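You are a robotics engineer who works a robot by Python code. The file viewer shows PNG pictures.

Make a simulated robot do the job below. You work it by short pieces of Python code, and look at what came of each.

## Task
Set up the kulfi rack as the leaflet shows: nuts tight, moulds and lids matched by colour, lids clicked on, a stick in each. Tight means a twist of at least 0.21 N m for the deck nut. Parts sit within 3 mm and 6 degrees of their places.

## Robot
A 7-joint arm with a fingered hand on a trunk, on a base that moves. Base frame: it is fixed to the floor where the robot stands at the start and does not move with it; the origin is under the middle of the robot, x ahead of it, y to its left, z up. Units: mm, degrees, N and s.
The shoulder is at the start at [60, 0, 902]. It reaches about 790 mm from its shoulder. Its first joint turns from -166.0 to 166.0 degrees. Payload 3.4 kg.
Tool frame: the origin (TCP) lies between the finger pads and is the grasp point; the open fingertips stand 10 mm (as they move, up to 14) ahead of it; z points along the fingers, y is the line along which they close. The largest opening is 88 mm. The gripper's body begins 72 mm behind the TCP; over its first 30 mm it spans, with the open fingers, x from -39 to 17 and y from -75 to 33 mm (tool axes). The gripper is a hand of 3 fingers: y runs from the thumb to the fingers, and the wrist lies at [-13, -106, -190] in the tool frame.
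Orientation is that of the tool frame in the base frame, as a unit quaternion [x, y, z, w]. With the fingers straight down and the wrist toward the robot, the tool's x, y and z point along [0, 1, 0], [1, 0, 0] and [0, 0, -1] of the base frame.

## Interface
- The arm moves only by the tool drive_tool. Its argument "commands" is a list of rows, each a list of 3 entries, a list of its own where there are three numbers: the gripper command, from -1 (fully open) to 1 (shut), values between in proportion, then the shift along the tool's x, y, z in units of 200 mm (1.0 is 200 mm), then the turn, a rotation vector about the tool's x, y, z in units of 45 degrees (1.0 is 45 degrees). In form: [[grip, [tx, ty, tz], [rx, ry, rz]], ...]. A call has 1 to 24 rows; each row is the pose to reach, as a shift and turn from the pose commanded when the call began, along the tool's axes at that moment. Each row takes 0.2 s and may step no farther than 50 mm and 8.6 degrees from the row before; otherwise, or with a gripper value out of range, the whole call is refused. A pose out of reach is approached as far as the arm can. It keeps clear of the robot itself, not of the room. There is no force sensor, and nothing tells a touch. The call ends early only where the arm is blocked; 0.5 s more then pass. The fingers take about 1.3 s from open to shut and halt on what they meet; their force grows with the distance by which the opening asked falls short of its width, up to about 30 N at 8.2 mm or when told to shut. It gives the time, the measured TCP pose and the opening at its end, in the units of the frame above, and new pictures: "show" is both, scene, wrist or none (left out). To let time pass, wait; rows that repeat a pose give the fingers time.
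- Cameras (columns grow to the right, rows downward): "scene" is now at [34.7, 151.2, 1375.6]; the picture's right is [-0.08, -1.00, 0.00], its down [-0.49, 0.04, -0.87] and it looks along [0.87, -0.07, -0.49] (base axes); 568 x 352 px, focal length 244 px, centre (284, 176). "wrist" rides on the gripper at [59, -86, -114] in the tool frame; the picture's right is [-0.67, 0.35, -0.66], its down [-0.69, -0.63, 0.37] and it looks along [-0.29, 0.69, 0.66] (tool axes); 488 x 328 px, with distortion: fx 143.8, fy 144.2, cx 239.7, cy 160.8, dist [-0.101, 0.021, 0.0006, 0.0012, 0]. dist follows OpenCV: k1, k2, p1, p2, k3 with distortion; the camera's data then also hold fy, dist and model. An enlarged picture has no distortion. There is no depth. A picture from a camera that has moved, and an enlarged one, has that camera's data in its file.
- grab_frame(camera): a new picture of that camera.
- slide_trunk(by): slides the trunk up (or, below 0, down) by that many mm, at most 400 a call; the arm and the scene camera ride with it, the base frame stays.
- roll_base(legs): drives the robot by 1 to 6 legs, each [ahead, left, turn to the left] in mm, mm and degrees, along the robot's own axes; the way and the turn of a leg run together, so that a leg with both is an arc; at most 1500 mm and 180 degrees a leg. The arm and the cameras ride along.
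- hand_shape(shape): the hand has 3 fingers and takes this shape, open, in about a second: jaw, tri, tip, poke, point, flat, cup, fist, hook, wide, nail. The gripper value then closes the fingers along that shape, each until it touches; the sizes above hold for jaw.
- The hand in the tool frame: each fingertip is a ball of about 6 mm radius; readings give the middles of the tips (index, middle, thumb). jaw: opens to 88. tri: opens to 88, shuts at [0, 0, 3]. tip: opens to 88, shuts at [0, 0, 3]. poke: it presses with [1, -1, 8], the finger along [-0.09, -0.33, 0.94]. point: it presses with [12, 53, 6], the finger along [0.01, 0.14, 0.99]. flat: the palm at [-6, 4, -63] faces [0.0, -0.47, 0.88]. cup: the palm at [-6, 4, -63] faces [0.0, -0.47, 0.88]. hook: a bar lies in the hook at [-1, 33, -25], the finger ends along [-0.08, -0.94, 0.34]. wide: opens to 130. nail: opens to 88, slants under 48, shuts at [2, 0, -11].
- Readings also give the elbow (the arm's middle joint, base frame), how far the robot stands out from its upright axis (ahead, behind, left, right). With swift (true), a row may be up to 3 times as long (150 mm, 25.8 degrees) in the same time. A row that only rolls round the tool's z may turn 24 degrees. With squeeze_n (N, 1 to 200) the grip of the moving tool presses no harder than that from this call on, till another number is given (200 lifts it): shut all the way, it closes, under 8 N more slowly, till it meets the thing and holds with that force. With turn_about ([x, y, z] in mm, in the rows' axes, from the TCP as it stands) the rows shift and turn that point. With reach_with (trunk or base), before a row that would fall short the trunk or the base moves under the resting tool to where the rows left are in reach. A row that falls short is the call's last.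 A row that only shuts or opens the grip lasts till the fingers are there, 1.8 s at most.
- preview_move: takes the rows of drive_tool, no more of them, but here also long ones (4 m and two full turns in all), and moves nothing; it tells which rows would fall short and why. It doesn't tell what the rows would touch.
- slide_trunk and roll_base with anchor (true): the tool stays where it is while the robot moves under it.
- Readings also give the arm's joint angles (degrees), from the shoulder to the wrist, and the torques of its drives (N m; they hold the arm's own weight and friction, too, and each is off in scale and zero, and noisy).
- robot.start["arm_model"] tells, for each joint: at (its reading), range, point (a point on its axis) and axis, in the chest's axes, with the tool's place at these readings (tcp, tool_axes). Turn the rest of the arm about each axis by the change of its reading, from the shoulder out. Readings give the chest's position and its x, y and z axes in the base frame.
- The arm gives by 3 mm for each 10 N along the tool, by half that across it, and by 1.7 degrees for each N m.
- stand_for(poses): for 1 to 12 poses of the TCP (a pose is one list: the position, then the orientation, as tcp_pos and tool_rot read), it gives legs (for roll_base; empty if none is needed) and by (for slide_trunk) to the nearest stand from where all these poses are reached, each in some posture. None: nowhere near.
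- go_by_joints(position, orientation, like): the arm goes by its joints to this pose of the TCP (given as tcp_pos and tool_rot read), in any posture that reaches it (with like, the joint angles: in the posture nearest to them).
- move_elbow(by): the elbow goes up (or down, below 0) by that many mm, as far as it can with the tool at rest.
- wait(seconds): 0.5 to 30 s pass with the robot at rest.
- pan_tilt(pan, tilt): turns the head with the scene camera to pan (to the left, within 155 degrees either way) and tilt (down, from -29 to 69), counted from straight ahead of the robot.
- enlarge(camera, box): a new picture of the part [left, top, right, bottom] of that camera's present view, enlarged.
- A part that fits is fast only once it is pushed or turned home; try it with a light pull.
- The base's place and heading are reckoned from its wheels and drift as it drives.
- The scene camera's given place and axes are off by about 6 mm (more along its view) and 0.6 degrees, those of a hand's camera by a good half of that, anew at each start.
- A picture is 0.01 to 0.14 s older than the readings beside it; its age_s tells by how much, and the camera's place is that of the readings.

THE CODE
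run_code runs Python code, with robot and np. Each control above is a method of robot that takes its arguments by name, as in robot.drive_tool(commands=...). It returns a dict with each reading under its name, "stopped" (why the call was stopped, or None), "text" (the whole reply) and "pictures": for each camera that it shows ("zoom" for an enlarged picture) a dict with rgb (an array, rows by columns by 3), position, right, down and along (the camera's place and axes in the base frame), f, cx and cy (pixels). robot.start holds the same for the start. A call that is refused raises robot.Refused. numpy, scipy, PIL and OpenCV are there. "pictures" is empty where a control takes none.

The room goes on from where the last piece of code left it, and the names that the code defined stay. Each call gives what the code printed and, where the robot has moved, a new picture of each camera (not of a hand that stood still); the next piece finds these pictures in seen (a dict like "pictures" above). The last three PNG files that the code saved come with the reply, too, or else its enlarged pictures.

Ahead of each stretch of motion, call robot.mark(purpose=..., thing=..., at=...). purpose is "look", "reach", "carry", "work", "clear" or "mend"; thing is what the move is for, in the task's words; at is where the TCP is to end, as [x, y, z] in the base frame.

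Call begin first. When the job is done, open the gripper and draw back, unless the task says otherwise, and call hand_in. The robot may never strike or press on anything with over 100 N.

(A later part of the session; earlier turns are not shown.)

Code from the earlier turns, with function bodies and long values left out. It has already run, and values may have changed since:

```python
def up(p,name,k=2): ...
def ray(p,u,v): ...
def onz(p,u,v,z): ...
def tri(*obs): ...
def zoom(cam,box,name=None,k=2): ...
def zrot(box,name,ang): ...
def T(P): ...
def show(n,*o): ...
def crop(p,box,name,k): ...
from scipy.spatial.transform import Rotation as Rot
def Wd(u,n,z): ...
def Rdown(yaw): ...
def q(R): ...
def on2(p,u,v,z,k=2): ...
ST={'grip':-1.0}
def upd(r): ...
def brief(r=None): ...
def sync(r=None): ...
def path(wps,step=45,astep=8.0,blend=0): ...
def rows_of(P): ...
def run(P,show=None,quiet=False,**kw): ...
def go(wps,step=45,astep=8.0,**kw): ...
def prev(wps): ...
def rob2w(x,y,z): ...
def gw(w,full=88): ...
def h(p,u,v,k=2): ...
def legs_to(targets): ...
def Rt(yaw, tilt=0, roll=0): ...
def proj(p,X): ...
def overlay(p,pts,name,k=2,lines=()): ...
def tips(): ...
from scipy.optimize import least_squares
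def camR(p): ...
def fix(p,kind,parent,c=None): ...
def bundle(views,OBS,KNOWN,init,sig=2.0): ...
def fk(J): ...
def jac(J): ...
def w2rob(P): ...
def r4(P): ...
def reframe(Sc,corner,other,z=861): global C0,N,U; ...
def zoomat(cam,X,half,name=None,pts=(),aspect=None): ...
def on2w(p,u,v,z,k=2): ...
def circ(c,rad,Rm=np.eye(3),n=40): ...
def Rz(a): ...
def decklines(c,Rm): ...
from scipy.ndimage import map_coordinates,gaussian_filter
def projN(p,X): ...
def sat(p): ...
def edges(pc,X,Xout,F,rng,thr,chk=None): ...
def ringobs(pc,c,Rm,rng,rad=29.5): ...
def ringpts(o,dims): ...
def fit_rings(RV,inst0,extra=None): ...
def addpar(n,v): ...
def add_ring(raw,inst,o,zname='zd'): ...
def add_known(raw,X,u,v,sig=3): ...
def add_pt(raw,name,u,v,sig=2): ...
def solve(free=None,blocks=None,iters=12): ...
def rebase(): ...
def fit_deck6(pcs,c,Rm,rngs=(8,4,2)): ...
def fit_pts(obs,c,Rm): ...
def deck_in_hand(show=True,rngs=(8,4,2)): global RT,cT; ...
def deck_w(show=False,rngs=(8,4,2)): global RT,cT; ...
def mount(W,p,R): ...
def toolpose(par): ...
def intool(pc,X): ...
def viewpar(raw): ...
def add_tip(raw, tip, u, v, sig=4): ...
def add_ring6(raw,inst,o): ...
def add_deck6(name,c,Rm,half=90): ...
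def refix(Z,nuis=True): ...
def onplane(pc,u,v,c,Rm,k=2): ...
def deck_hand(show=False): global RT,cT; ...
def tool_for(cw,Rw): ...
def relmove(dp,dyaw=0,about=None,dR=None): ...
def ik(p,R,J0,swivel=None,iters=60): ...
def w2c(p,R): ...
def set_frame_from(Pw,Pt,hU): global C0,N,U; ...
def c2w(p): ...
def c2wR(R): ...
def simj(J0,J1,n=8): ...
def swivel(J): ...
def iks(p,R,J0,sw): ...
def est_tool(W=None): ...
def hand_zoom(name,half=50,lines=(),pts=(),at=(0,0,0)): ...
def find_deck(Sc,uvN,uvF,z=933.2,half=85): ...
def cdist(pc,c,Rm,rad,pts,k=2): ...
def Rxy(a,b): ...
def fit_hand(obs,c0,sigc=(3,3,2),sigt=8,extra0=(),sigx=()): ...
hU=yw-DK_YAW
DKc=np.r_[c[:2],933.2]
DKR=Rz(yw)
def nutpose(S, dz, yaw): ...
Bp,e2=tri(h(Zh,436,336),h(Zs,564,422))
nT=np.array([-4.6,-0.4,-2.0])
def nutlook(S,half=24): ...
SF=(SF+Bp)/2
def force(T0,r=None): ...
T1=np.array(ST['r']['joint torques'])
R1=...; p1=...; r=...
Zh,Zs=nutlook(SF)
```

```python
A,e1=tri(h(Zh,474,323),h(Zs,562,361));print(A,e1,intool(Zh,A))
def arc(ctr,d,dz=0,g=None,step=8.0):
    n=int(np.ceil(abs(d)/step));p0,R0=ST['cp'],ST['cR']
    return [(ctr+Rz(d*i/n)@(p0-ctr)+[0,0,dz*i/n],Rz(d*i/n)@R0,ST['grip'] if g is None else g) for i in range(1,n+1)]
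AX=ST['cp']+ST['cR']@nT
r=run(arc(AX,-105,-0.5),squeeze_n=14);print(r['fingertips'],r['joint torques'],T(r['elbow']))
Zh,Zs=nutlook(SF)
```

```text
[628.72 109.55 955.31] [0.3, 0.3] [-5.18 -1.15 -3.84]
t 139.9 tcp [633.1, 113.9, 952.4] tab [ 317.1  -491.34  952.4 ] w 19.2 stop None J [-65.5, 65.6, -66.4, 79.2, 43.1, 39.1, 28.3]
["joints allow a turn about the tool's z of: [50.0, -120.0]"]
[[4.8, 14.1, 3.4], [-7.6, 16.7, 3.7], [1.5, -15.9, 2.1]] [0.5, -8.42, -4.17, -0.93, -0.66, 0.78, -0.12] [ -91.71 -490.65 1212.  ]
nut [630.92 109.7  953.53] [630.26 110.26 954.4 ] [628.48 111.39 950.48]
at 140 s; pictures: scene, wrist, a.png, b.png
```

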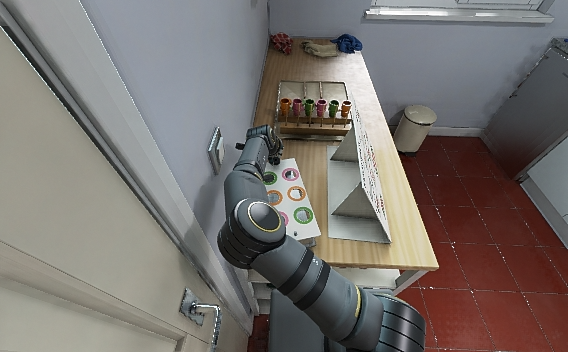

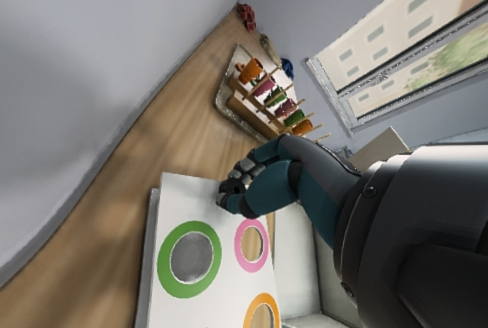

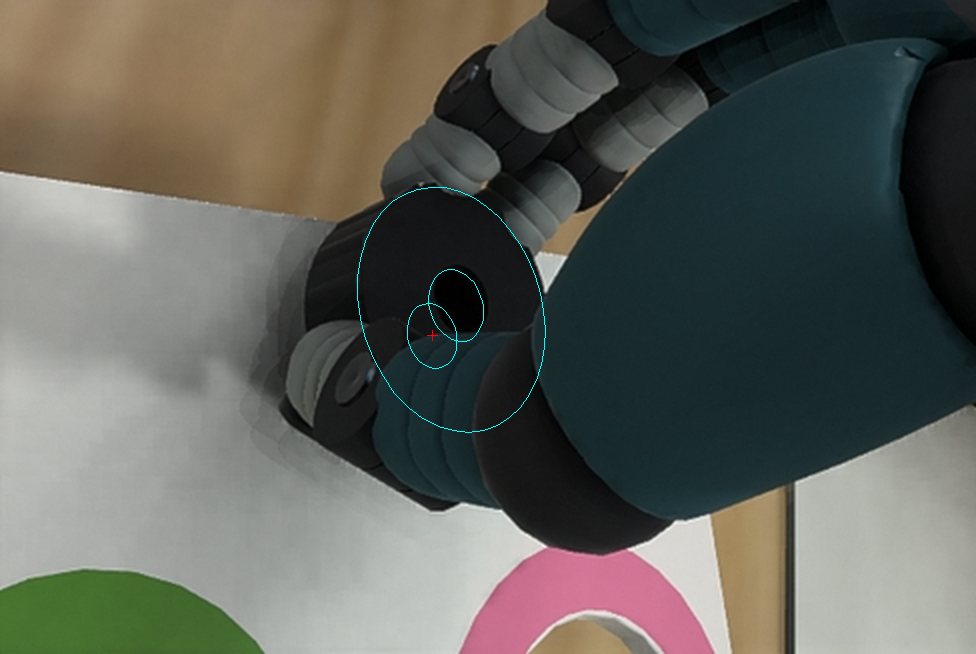

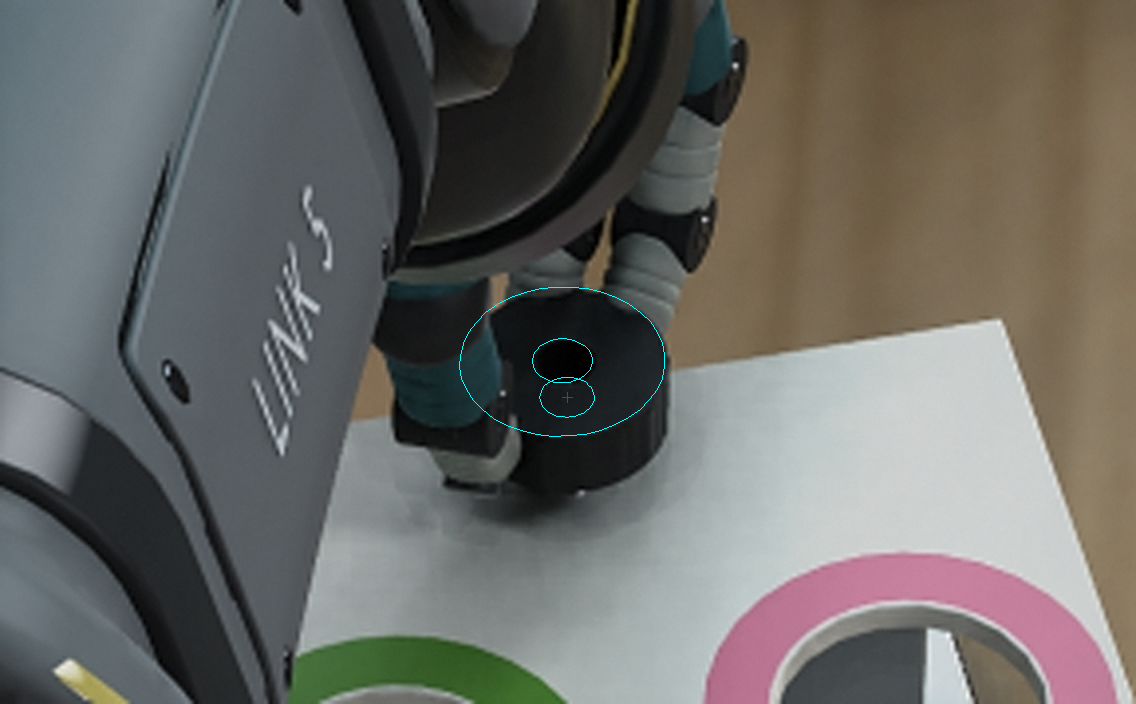

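```python
def dark_centroid(Z,uv,rad):
    g=Z['rgb'].astype(float).mean(2);H,W_=g.shape;yy,xx=np.mgrid[:H,:W_];uv=np.array(uv,float)
    for i in range(4):
        m=(xx-uv[0])**2+(yy-uv[1])**2<rad**2;lo,hi=np.percentile(g[m],[12,80]);w=np.clip(((lo+hi)/2-g)/(hi-lo+1e-6)*3+.5,0,1)*m
        uv=np.array([(w*xx).sum(),(w*yy).sum()])/w.sum()
    return uv
def nut_height(S,z0=955,name='b.png'):
    import io,contextlib
    Zd=zoomat('scene',DKc,90)
    with contextlib.redirect_stdout(io.StringIO()): c,Rm=fit_deck6([Zd],DKc,DKR)
    # shift of this picture's camera so that the deck sits at its known place
    Z=zoomat('scene',np.r_[S[:2],z0],24);Z=dict(Z);sh=DKc-c;Z['position']=Z['position']+sh
    uv=dark_centroid(Z,proj(Z,np.r_[S[:2],z0]),22);o,d=ray(Z,*uv);t=((S[:2]-o[:2])@d[:2])/(d[:2]@d[:2]);X=o+d*t
    if name: overlay(Z,[X],name,lines=[circ(X,15)])
    print('nut top',X,'shift',sh);return X[2]
def roll_rows(p,yaw0,yaw1,g,step,dz=0):
    n=int(np.ceil(abs(yaw1-yaw0)/step));return [(p+[0,0,dz*i/n],Rdown(hU+yaw0+(yaw1-yaw0)*i/n),g) for i in range(1,n+1)]
PN=np.array([628.3,111.0,950.3])
P=[(ST['cp'],ST['cR'],gw(44)),((ST['cp']+PN)/2,ST['cR'],gw(44)),(PN,Rdown(hU-16),gw(44))]+roll_rows(PN,-16,85,gw(44),8.5)
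r=run(P);print(r['fingertips'])
nut_height(SF)
```

```text
t 144.5 tcp [628.5, 108.7, 952.6] tab [ 313.8  -485.23  952.6 ] w 43.7 stop None J [-11.6, 57.5, -7.2, 55.4, 47.2, 64.6, -94.3]
["joints allow a turn about the tool's z of: [160.0, -10.0]"]
[[4.2, 28.0, 3.6], [-9.8, 28.4, 3.0], [-0.2, -30.2, 2.3]]
nut top [628.31 109.71 956.17] shift [-0.07  0.14  0.18]
at 144 s; pictures: scene, wrist, b.png
```

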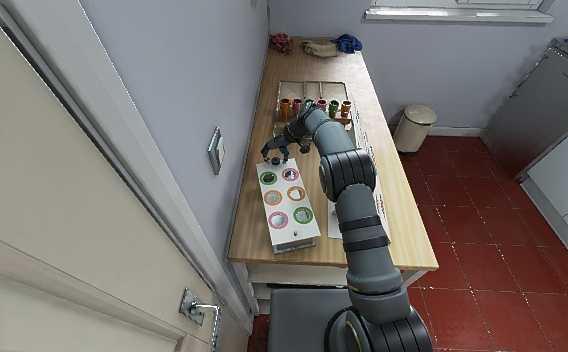

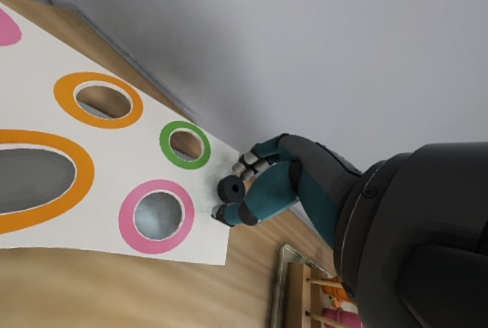

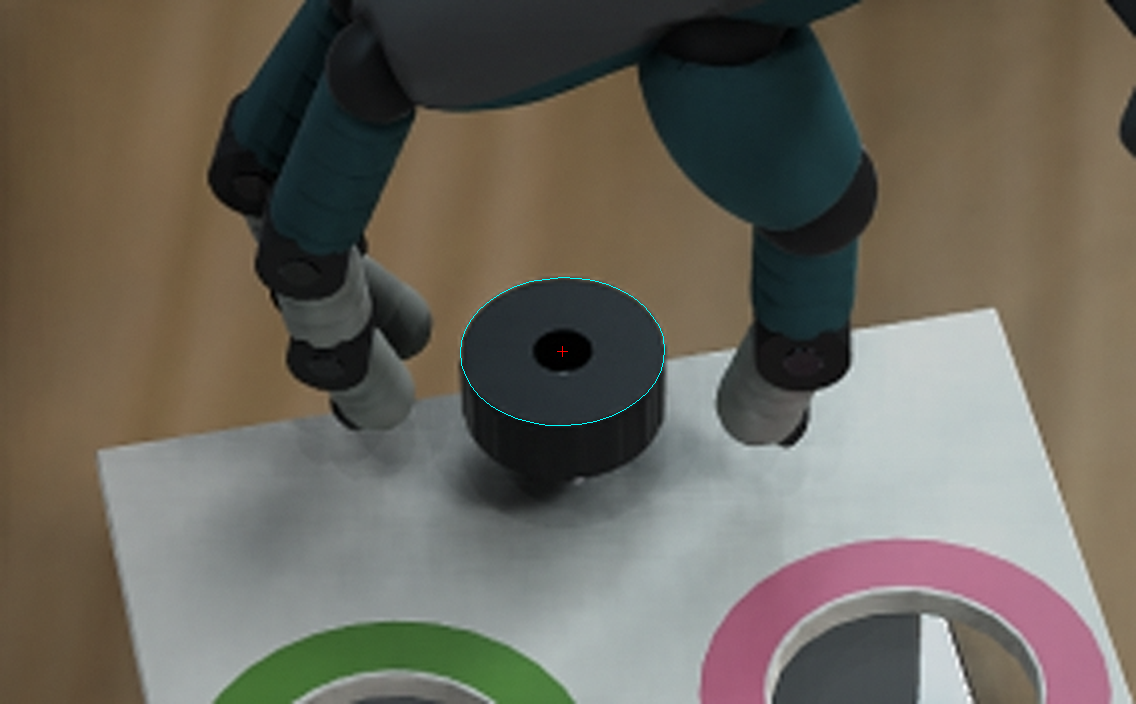

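```python
PN=np.array([628.3,111.6,950.5])
def stroke(PN,y0,y1,sq=14,press=1.2,back=True,step=8.5):
    go([(PN,Rdown(hU+y0),1.0)],squeeze_n=sq,quiet=True);w=ST['r']['grip_width'];Ta=np.array(ST['r']['joint torques'])
    r=run([(PN-[0,0,press],Rdown(hU+y0),1.0)]+roll_rows(PN-[0,0,press],y0,y1,1.0,step),quiet=True)
    err=Rot.from_matrix(ST['cR'].T@ST['R']).as_rotvec(degrees=True)
    print('w',w,r['grip_width'],'tips',r['fingertips'],'tq',r['joint torques'],'err',err,ST['p']-ST['cp'])
    if back:
        run([(ST['cp'],ST['cR'],gw(44)),(PN,ST['cR'],gw(44))]+roll_rows(PN,y1,y0,gw(44),13),quiet=True)
for i in range(2):
    stroke(PN,85,-20);nut_height(SF)
```

```text
w 19.6 19.7 tips [[5.3, 16.6, 3.6], [-9.1, 17.7, 3.6], [1.4, -17.0, 3.2]] tq [-0.12, -9.27, -5.65, -1.59, -0.77, 0.88, -0.09] err [-0.06  0.36  0.17] [ 2.1 -0.8  3.2]
nut top [628.2  108.96 955.88] shift [ 0.28  1.01 -0.02]
w 22.5 22.7 tips [[4.6, 16.6, 3.0], [-9.9, 16.3, 3.3], [1.5, -17.3, 2.2]] tq [-1.44, -9.41, -4.25, -2.73, -0.35, 0.74, -0.05] err [0.   0.   0.27] [ 2.5 -1.7  3.5]
nut top [628.22 109.14 955.85] shift [0.4  1.05 0.17]
at 163 s; pictures: scene, wrist, b.png
```

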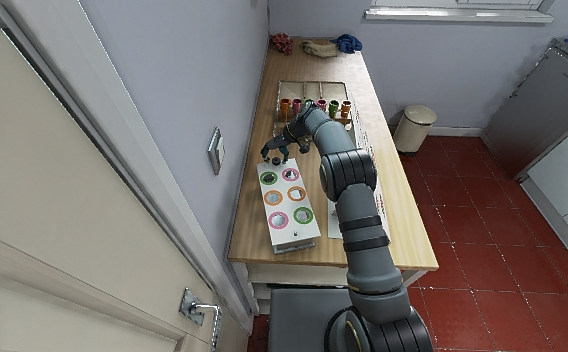

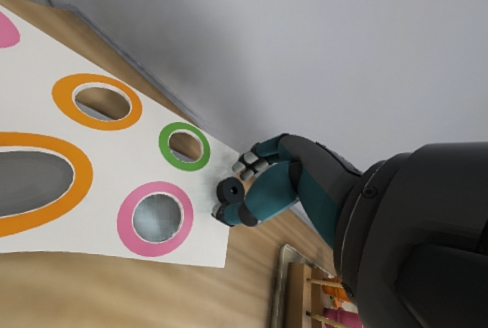

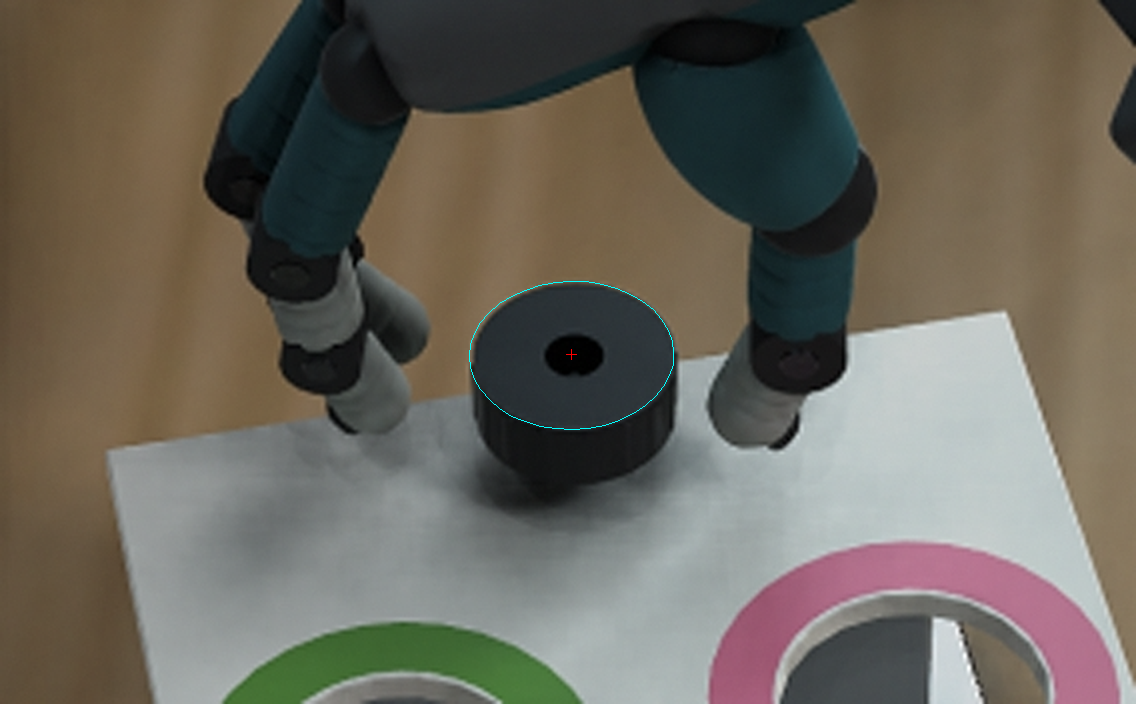

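```python
import io,contextlib
def quiet(f,*a,**k):
    with contextlib.redirect_stdout(io.StringIO()): return f(*a,**k)
def nut_height(sx,z0=955,name='b.png',dy=0.0):
    """height of the nut's top over the deck's top; sx: stud's x in the deck frame"""
    global DKc,DKR
    Zd=zoomat('scene',DKc,90);c,Rm=quiet(fit_deck6,[Zd],DKc,DKR)
    S=c+Rm@[sx,dy,0];Z=zoomat('scene',S+[0,0,z0-933.2],24)
    uv=dark_centroid(Z,proj(Z,S+[0,0,z0-933.2]),22 if sx>0 else 27);o,d=ray(Z,*uv);t=((S[:2]-o[:2])@d[:2])/(d[:2]@d[:2]);X=o+d*t
    Zw=zoomat('wrist',X,50);uw=dark_centroid(Zw,proj(Zw,X),30);Xt,e=tri((Z,*uv),(Zw,*uw))
    if name: overlay(Z,[X],name,lines=[circ(X,15)]);overlay(Zw,[Xt],'a.png',lines=[circ(Xt,15)])
    print('nut over deck %.2f'%(X[2]-S[2]),'xy',X[:2],'tri',Xt,'deck',c,Rot.from_matrix(Rm).as_euler('ZYX',degrees=True)[0]);return X[2]-S[2]
nut_height(136.6)
def stroke(PN,y0,y1,sq=14,press=1.0,back=True,corr=(-1.8,0,0),step=12):
    go([(PN,Rdown(hU+y0),1.0)],squeeze_n=sq,quiet=True);w=ST['r']['grip_width']
    ym=(y0+y1)/2;Pa=PN-[0,0,press];Pb=Pa+np.array(corr)
    r=run([(Pa,Rdown(hU+y0-8),1.0)]+roll_rows(Pa,y0-8,ym,1.0,step)+[(Pb,Rdown(hU+ym-8),1.0)]+roll_rows(Pb,ym-8,y1,1.0,step),quiet=True)
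    err=Rot.from_matrix(ST['cR'].T@ST['R']).as_rotvec(degrees=True)
    print('w',w,r['grip_width'],'tips',r['fingertips'],'tq',r['joint torques'],'err',err,ST['p'],'t',r['time'],'elb',T(r['elbow']))
    if back:
        run([(ST['cp'],ST['cR'],gw(44)),(PN,Rdown(hU+y1+6),gw(44))]+roll_rows(PN,y1+6,y0,gw(44),17),quiet=True)
PN=np.array([628.3,110.3,950.3])
for i in range(2):
    stroke(PN,90,-22);nut_height(136.6)
```

```text
nut over deck 22.38 xy [627.87 108.1 ] tri [628.52 108.12 955.45] deck [491.22 103.36 933.08] 1.692997237649553
w 26.2 19.3 tips [[5.7, 16.8, 3.8], [-8.5, 17.5, 4.5], [0.7, -15.8, 2.7]] tq [-0.86, -9.64, -5.55, -1.94, -0.77, 0.95, -0.12] err [-0.42  0.56  0.11] [628.4 107.4 952.4] t 166.3 elb [ -93.32 -491.82 1214.2 ]
nut over deck 22.16 xy [626.98 106.36] tri [628.91 106.2  953.92] deck [490.37 102.7  933.23] 1.409790976612437
w 20.8 21.1 tips [[6.0, 16.9, 4.1], [-11.1, 16.0, 3.4], [0.7, -17.4, 2.3]] tq [-2.5, -9.55, -3.74, -2.94, -0.16, 0.77, -0.06] err [-0.16  0.31  0.11] [628.3 106.4 951.6] t 174.0 elb [ -96.65 -491.14 1213.8 ]
nut over deck 21.55 xy [626.91 106.3 ] tri [629.59 105.99 952.48] deck [490.3  102.59 933.26] 1.4157963903896975
at 177 s; pictures: scene, wrist, b.png, a.png
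```

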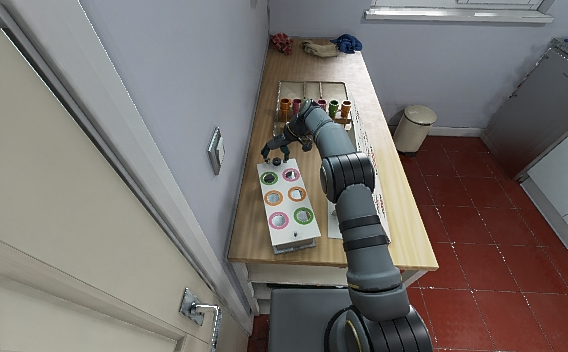

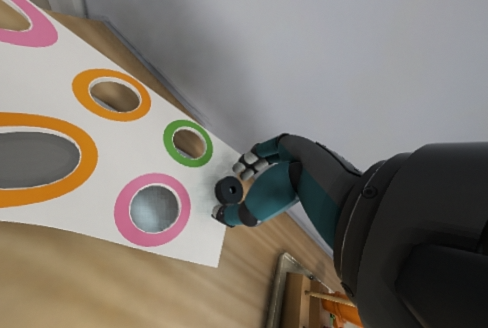

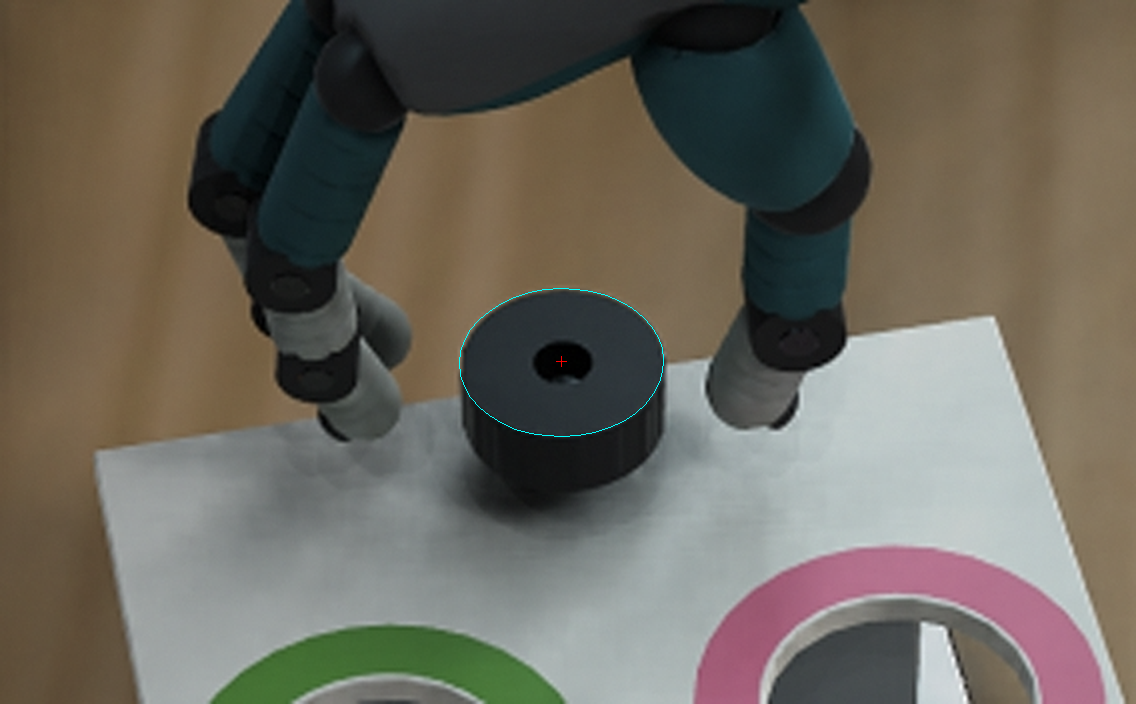

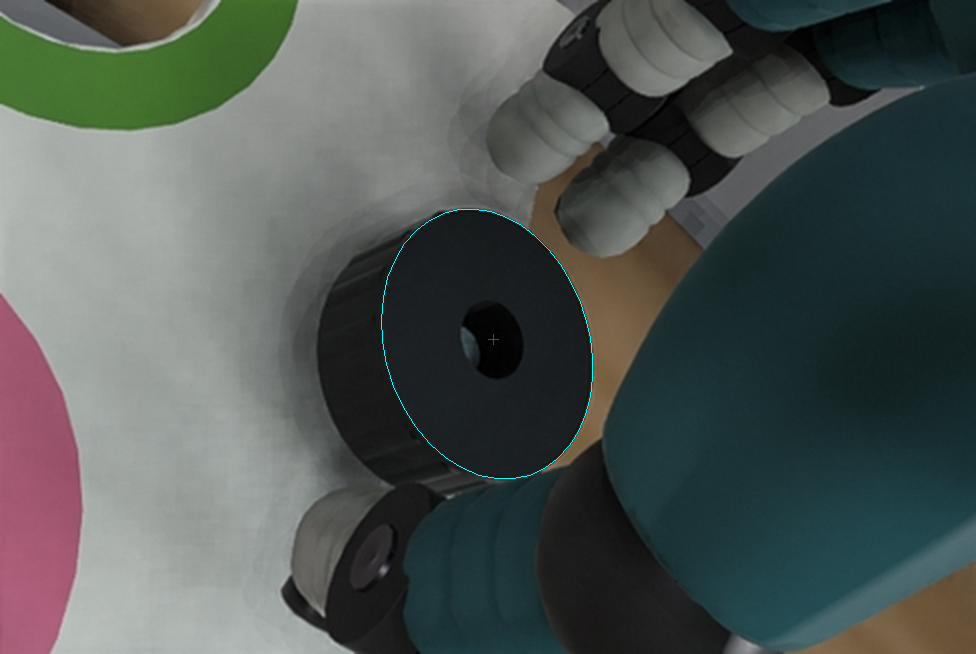

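```python
def nut_height(sx,hgt,name='b.png',dy=0.0):
    global DKc,DKR
    Zd=zoomat('scene',DKc,90);c,Rm=quiet(fit_deck6,[Zd],DKc,DKR)
    yw=Rot.from_matrix(Rm).as_euler('ZYX',degrees=True)[0];DKc=np.r_[c[:2]+(c-Zd['position'])[:2]/(c-Zd['position'])[2]*(933.2-c[2]),933.2];DKR=Rz(yw)
    S=DKc+DKR@[sx,dy,0];Z=zoomat('scene',S+[0,0,hgt],24)
    # far rim of the nut's top and its near top edge against the side
    g=gaussian_filter(Z['rgb'].astype(float).mean(2),.7);X0=S+[0,0,hgt]
    def fitc(X0):
        an=np.radians(np.linspace(-50,50,21))+np.arctan2(*(X0-Z['position'])[1::-1]);d=np.column_stack([np.cos(an),np.sin(an),0*an])
        idx,pts,n=edges(Z,X0+15*d,X0+16*d,-g,7,8)
        lat=np.array([-d[10,1],d[10,0],0])
        f=lambda x:((projN(Z,X0+[0,0,x[0]]+lat*x[1]+15*d[idx])-pts)*n).sum(1)
        s=least_squares(f,[0,0],loss='soft_l1',f_scale=.3);return X0+[0,0,s.x[0]]+lat*s.x[1],len(idx)
    X,n=fitc(X0);X,n=fitc(X)
    if name: overlay(Z,[X],name,lines=[circ(X,15)])
    print('nut over deck %.2f'%(X[2]-S[2]),n,'xy',X[:2],'deck',DKc[:2],round(yw,2));return X[2]-S[2],X
def stroke(PN,y0,y1,sq=12,press=0.6,back=True,corr=(-1.8,-0.3,0),step=13):
    ym=(y0+y1)/2;Pa=PN-[0,0,press];Pb=Pa+np.array(corr)
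    pre=[(PN,Rdown(hU+y0),ST['grip'])] if np.linalg.norm(PN-ST['cp'])>.05 else []
    r=run(pre+[(PN,Rdown(hU+y0),1.0),(Pa,Rdown(hU+y0-8),1.0)]+roll_rows(Pa,y0-8,ym,1.0,step)+[(Pb,Rdown(hU+ym-8),1.0)]+roll_rows(Pb,ym-8,y1,1.0,step),quiet=True,squeeze_n=sq)
    err=Rot.from_matrix(ST['cR'].T@ST['R']).as_rotvec(degrees=True)
    print(' w',r['grip_width'],'tq',r['joint torques'],'err',err,ST['p'],'t',r['time'])
    if back:
        run([(ST['cp'],ST['cR'],gw(44)),(PN,Rdown(hU+y1+6),gw(44))]+roll_rows(PN,y1+6,y0,gw(44),18),quiet=True)
hg,X=nut_height(136.6,21.5,dy=0.4)
for i in range(6):
    PN=np.r_[X[:2]+[0.6,2.2],X[2]-3.0-2.0]
    stroke(PN,90,-22);hg,X=nut_height(136.6,hg-.4,dy=0.4)
```

```text
nut over deck 21.38 21 xy [626.89 106.33] deck [490.34 102.58] 1.42
 w 21.3 tq [-1.55, -9.81, -5.25, -1.92, -0.49, 1.07, -0.11] err [-0.31  0.1   0.22] [628.4 106.6 952.6] t 181.1
nut over deck 20.87 21 xy [625.61 104.2 ] deck [489.1  101.71] 1.03
 w 22.4 tq [-0.91, -9.47, -5.37, -1.91, -0.64, 0.72, -0.1] err [-0.16  0.56  0.11] [626.1 104.6 951.3] t 188.2
nut over deck 20.80 21 xy [625.47 104.12] deck [488.98 101.77] 1.04
 w 20.4 tq [-1.01, -9.89, -5.61, -1.84, -0.79, 0.97, -0.13] err [-0.36  0.2   0.27] [627.9 103.4 951.8] t 195.4
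nut over deck 20.26 21 xy [623.63 100.94] deck [487.16 100.17] 0.49
 w 21.5 tq [-0.48, -10.32, -6.31, -2.38, -0.73, 0.4, -0.13] err [-0.26  0.51 -0.14] [624.3 102.  950.5] t 202.2
nut over deck 19.82 21 xy [623.59 101.02] deck [487.13 100.29] 0.48
 w 20.4 tq [-0.51, -9.16, -5.37, -1.33, -0.82, 1.02, -0.16] err [-0.26  0.51 -0.04] [625.4 101.4 952.1] t 209.3
nut over deck 19.42 21 xy [623.18  99.54] deck [486.73  99.48] 0.25
 w 20.6 tq [-0.3, -9.01, -5.35, -1.67, -0.75, 0.77, -0.13] err [-0.32  0.61 -0.04] [622.9 100.4 950.6] t 216.7
nut over deck 18.84 21 xy [623.1   99.74] deck [486.65  99.63] 0.25
at 220 s; pictures: scene, wrist, b.png
```

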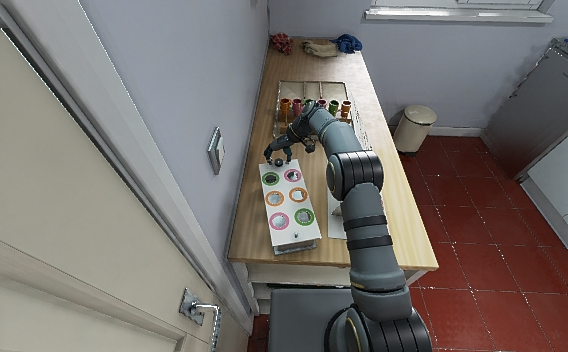

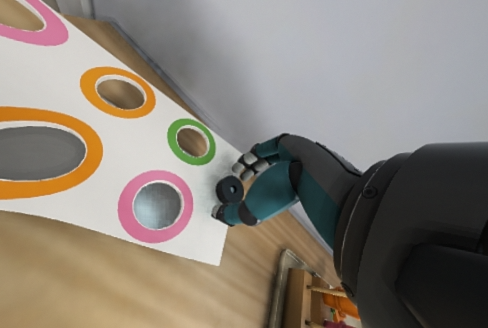

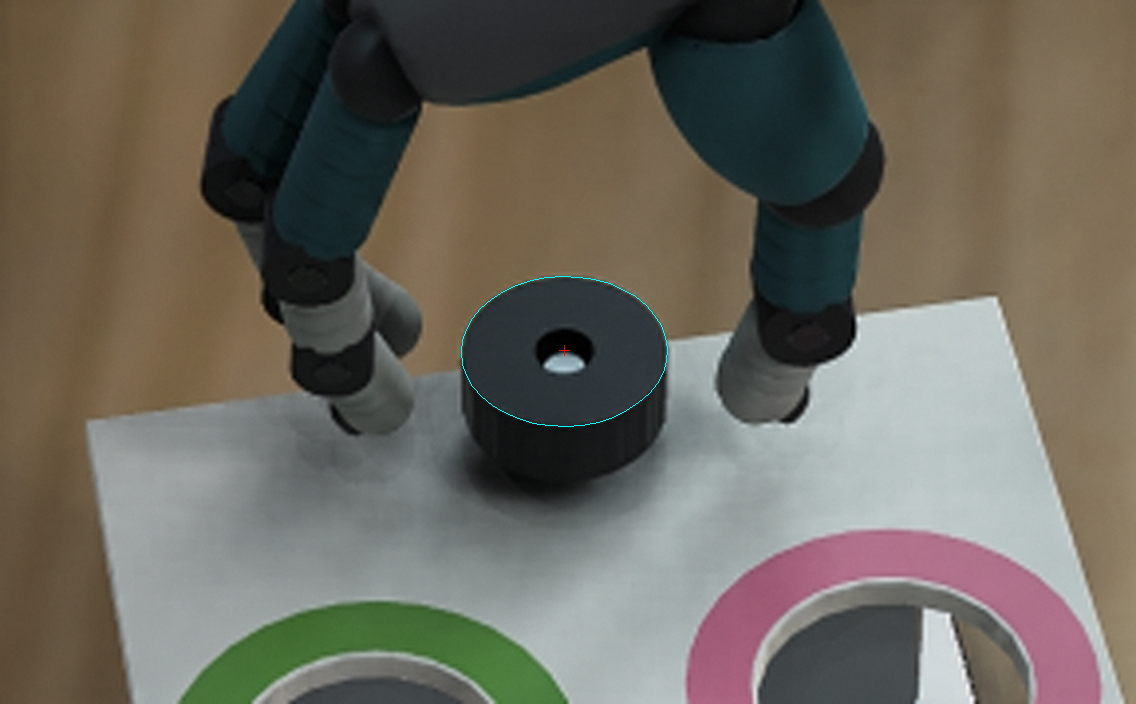

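```python
hist=[hg]
for i in range(7):
    PN=np.r_[X[:2]+[1.3,3.2],X[2]-3.0-2.2]
    stroke(PN,90,-22,corr=(-1.6,-0.6,0));hg,X=nut_height(136.6,hg-.3,dy=0.4);hist.append(hg)
    tq=ST['r']['joint torques']
    if len(hist)>2 and hist[-3]-hist[-1]<0.35: break
```

```text
w 19.0 tq [-1.2, -9.53, -4.9, -1.71, -0.63, 1.02, -0.14] err [-0.42  0.56  0.01] [625.9 101.9 949.4] t 223.8
nut over deck 18.45 21 xy [623.09  99.67] deck [486.62  99.45] 0.25
 w 21.3 tq [-1.62, -10.41, -4.9, -2.88, -0.25, 0.51, -0.08] err [-0.31  0.35  0.11] [624.6 100.6 950. ] t 230.6
nut over deck 18.04 21 xy [623.09  99.81] deck [486.62  99.61] 0.25
 w 20.9 tq [-1.29, -10.28, -5.55, -2.49, -0.54, 0.72, 0.06] err [-0.52  0.5  -0.14] [625.8 101.2 948.6] t 237.6
nut over deck 18.17 21 xy [621.7   97.13] deck [485.27  98.44] -0.31
at 241 s; pictures: scene, wrist, b.png
```

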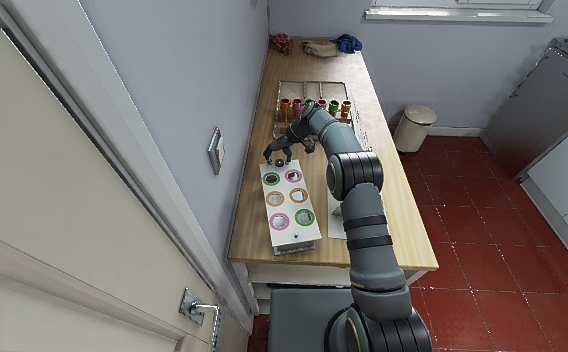

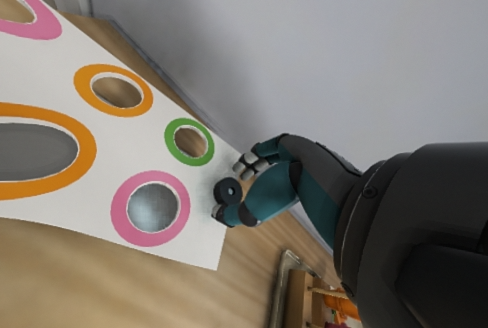

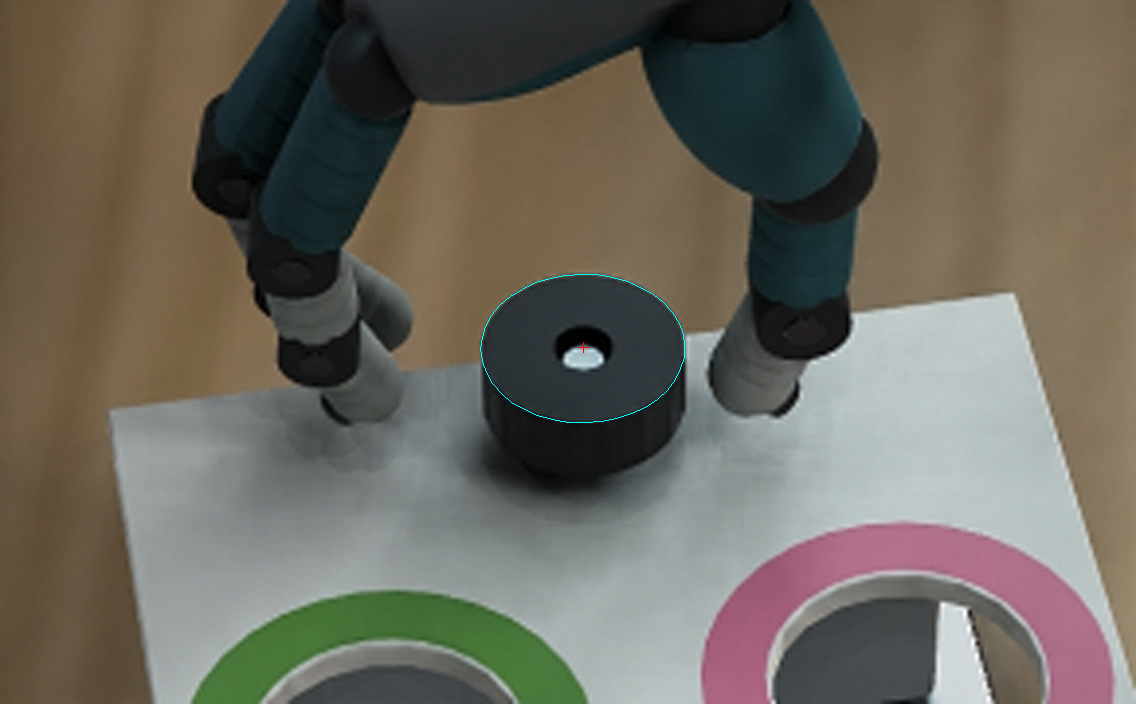

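```python
def wrench(T0,r=None):
    r=r or ST['r'];Jm=jac(r['joint angles']);d=np.array(r['joint torques'])-T0;wt=1/np.array([.7,.7,.7,.5,.12,.12,.03])
    A=np.vstack([Jm.T*wt[:,None],np.diag([1/8,1/8,1/8,1/.15,1/.15,1/2])]);return np.linalg.lstsq(A,np.r_[d*wt,np.zeros(6)],rcond=None)[0]
PN=np.r_[X[:2]+[0.8,2.4],X[2]-3.0-2.5]
go([(PN,Rdown(hU+88),None)],quiet=True);T0=np.array(ST['r']['joint torques']);print(T0,ST['p'])
r=go([(None,None,1.0)],squeeze_n=26,quiet=True);print(r['grip_width'],r['fingertips'],wrench(T0))
for yv in (80,72,64,56,48):
    r=go([(PN,Rdown(hU+yv),1.0)],astep=4.1,quiet=True);err=Rot.from_matrix(ST['cR'].T@ST['R']).as_rotvec(degrees=True)
    w=wrench(T0);print(yv,r['grip_width'],r['fingertips'],r['joint torques'][4:],w,err[2])
    if w[5]<-.5: break
Zh=zoomat('wrist',X,55,'a.png');Zs=zoomat('scene',X,24,'b.png')
```

```text
[ -0.25 -12.78   0.43  -5.24   0.32   0.02   0.07] [622.   97.9 948. ]
22.1 [[4.3, 15.9, 3.2], [-9.0, 15.3, 4.1], [0.7, -18.5, 2.3]] [ 0.83 -0.27 -0.62 -0.03 -0.01  0.08]
80 19.2 [[4.5, 14.5, 3.7], [-9.1, 14.7, 3.9], [-0.6, -18.2, 2.1]] [-0.02, -0.79, -0.02] [ 3.47 -1.27 -1.68 -0.04  0.02 -0.03] -0.047476027847231705
72 18.9 [[5.1, 13.1, 2.3], [-9.1, 14.7, 3.9], [-1.4, -17.2, 1.4]] [0.08, -0.98, -0.03] [ 3.84 -2.69  0.    0.02 -0.01 -0.06] -0.01326761111135411
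64 18.9 [[6.3, 11.9, 2.1], [-9.6, 16.9, 4.1], [-2.8, -17.0, 2.1]] [0.1, -1.52, 0.04] [ 6.03 -2.35 -1.64 -0.04 -0.   -0.22] -0.6880927725493035
56 19.3 [[6.3, 11.9, 2.1], [-9.7, 17.2, 3.2], [-1.5, -16.5, 3.2]] [0.2, -1.53, 0.13] [ 5.73 -2.6  -0.92 -0.04 -0.   -0.31] -0.5991979492977823
48 19.4 [[6.3, 11.9, 2.1], [-10.2, 17.7, 3.6], [-1.8, -16.7, 1.9]] [0.03, -1.42, 0.22] [ 4.44 -3.72 -1.56 -0.06  0.01 -0.44] -0.6029730528351575
at 247 s; pictures: scene, wrist, a.png, b.png
```

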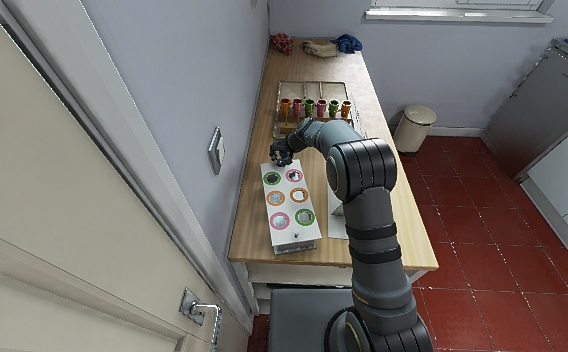

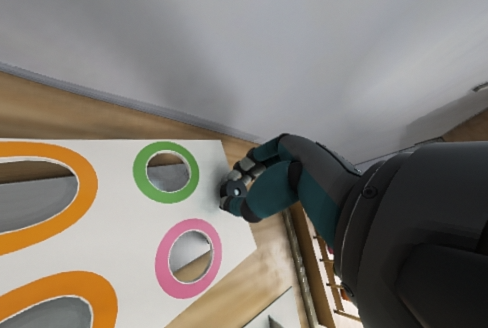

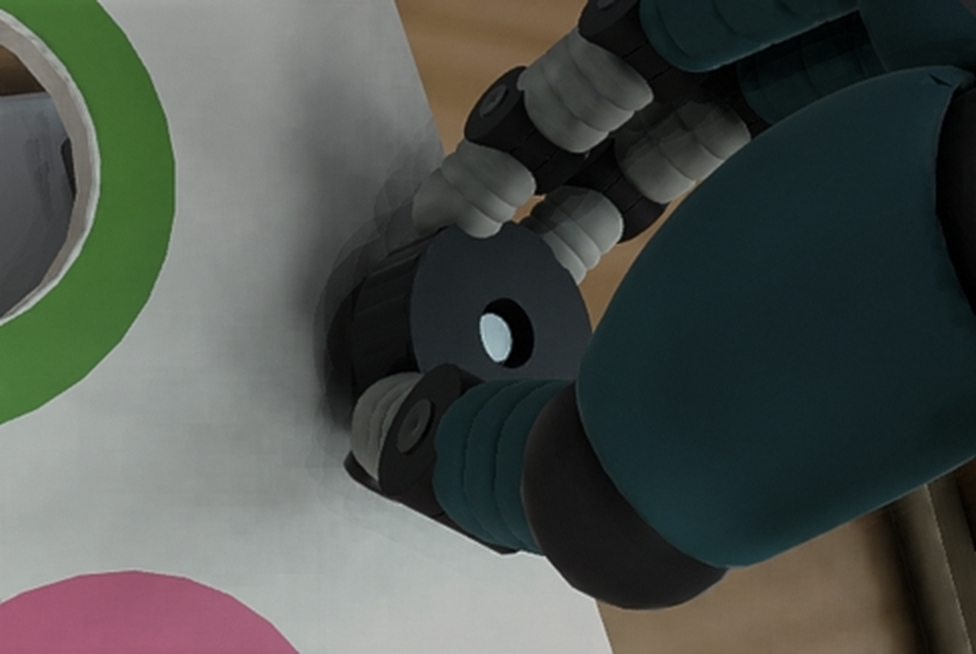

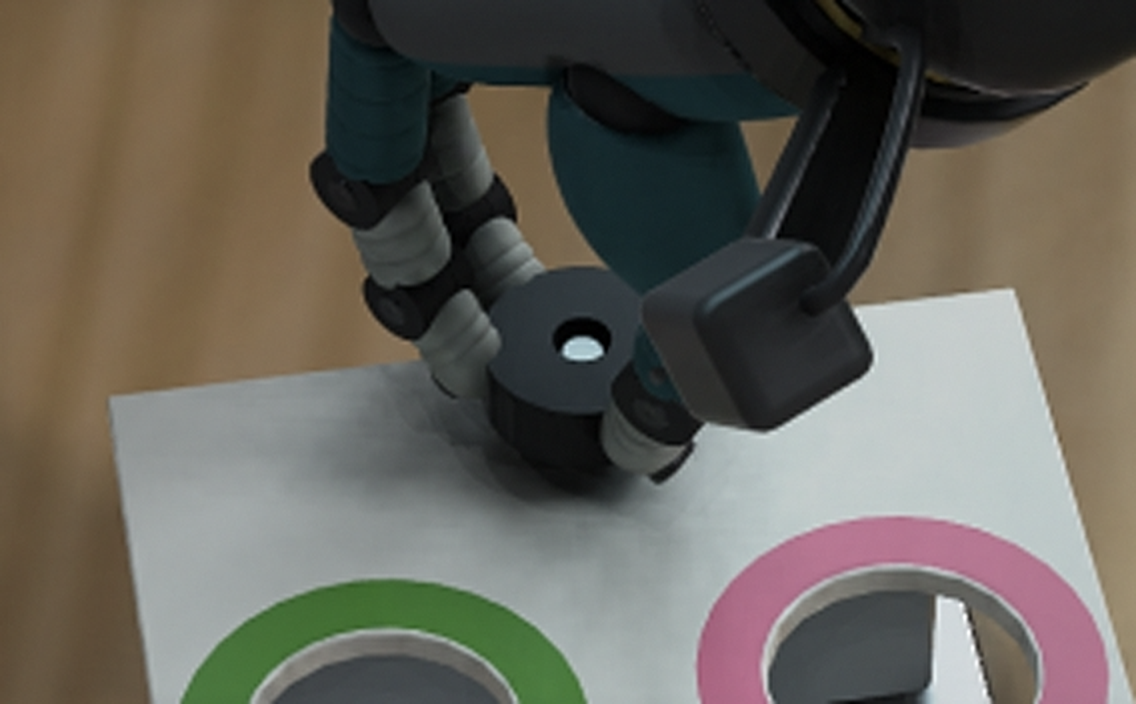

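```python
r=go([(PN,Rdown(hU+41),1.0)],astep=3.6,quiet=True);err=Rot.from_matrix(ST['cR'].T@ST['R']).as_rotvec(degrees=True)
Tt=np.array(r['joint torques']);print(r['fingertips'],r['joint torques'],wrench(T0),err[2])
robot.mark(purpose='clear',thing='deck nut',at=Wd(100,-200,1180).tolist())
r=go([(None,None,gw(44)),(None,None,gw(46))],quiet=True);err=Rot.from_matrix(ST['cR'].T@ST['R']).as_rotvec(degrees=True)
print(r['joint torques'],'released twist',wrench(Tt),err[2])
```

```text
[[5.0, 3.0, 1.3], [-10.3, 6.0, 3.1], [8.4, 2.0, -2.7]] [0.97, -9.61, -1.56, -2.33, -0.54, 0.64, 0.03] [-5.   -4.65 -3.31 -0.05  0.03 -0.09] -0.11058218215664276
[-0.59, -10.54, -0.04, -5.32, 0.05, -0.13, 0.02] released twist [ 6.91  4.93 -0.19 -0.    0.01  0.11] -0.11058232964736163
at 250 s; pictures: scene, wrist
```

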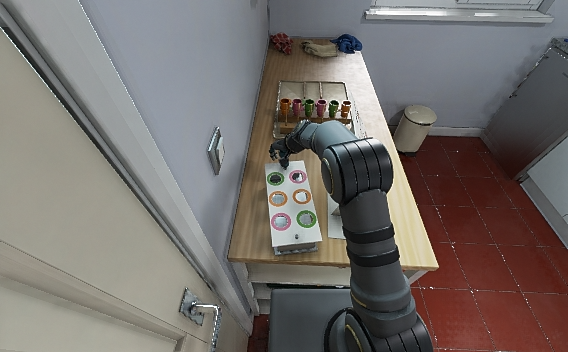

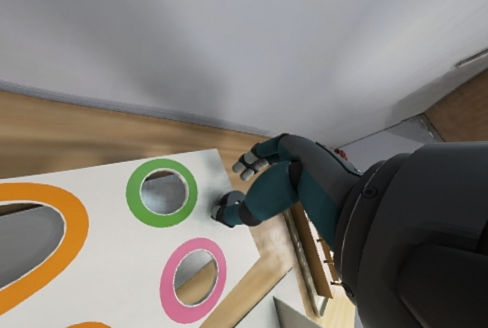

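```python
Zh=zoomat('wrist',X,60,'a.png',tips());Zs=zoomat('scene',X,30,'b.png',tips())
Zd=zoomat('scene',DKc,90);c,Rm=fit_deck6([Zd],DKc+[0,-8,0],Rz(-4),(14,10,6,3,2))
```

```text
n [279] rms 0.14012818496684484 c [481.43  89.31 932.96] ypr [-3.77 -0.06  0.03]
at 250 s; pictures: a.png, b.png
```

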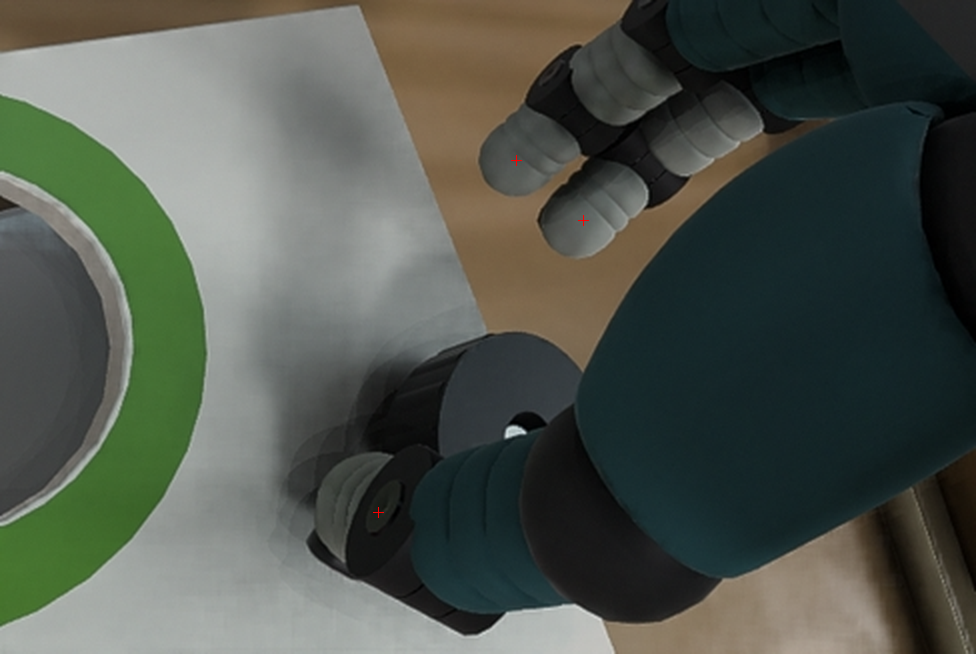

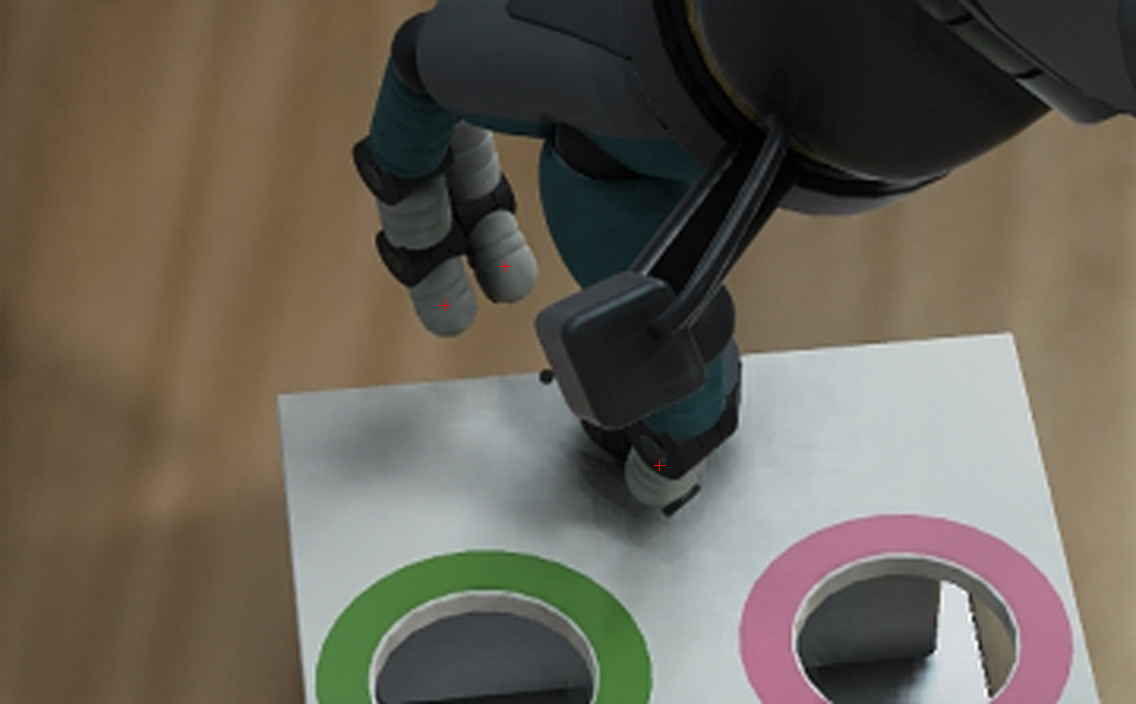

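```python
DKc=np.r_[c[:2],933.2];DKR=Rz(-3.77);X=DKc+DKR@[136.6,0.4,18.1]
robot.mark(purpose='mend',thing='deck nut',at=X.tolist())
print(ST['cp']-est_tool()[0])
PN=np.r_[X[:2]+[0.3,1.8],X[2]-3.0-2.5]
r=go([(PN,Rdown(hU+41),gw(44),10)],quiet=True);T0=np.array(r['joint torques']);print(T0)
Zh=zoomat('wrist',X,55);overlay(Zh,tips()+[X],'a.png',lines=[circ(X,15),circ(X,4.4)]);print(intool(Zh,X))
```

```text
[-0.26  1.67 -1.87]
[ -0.27 -11.    -0.29  -4.88  -0.02  -0.06   0.01]
[-1.07 -0.56 -4.32]
at 251 s; pictures: scene, wrist, a.png
```

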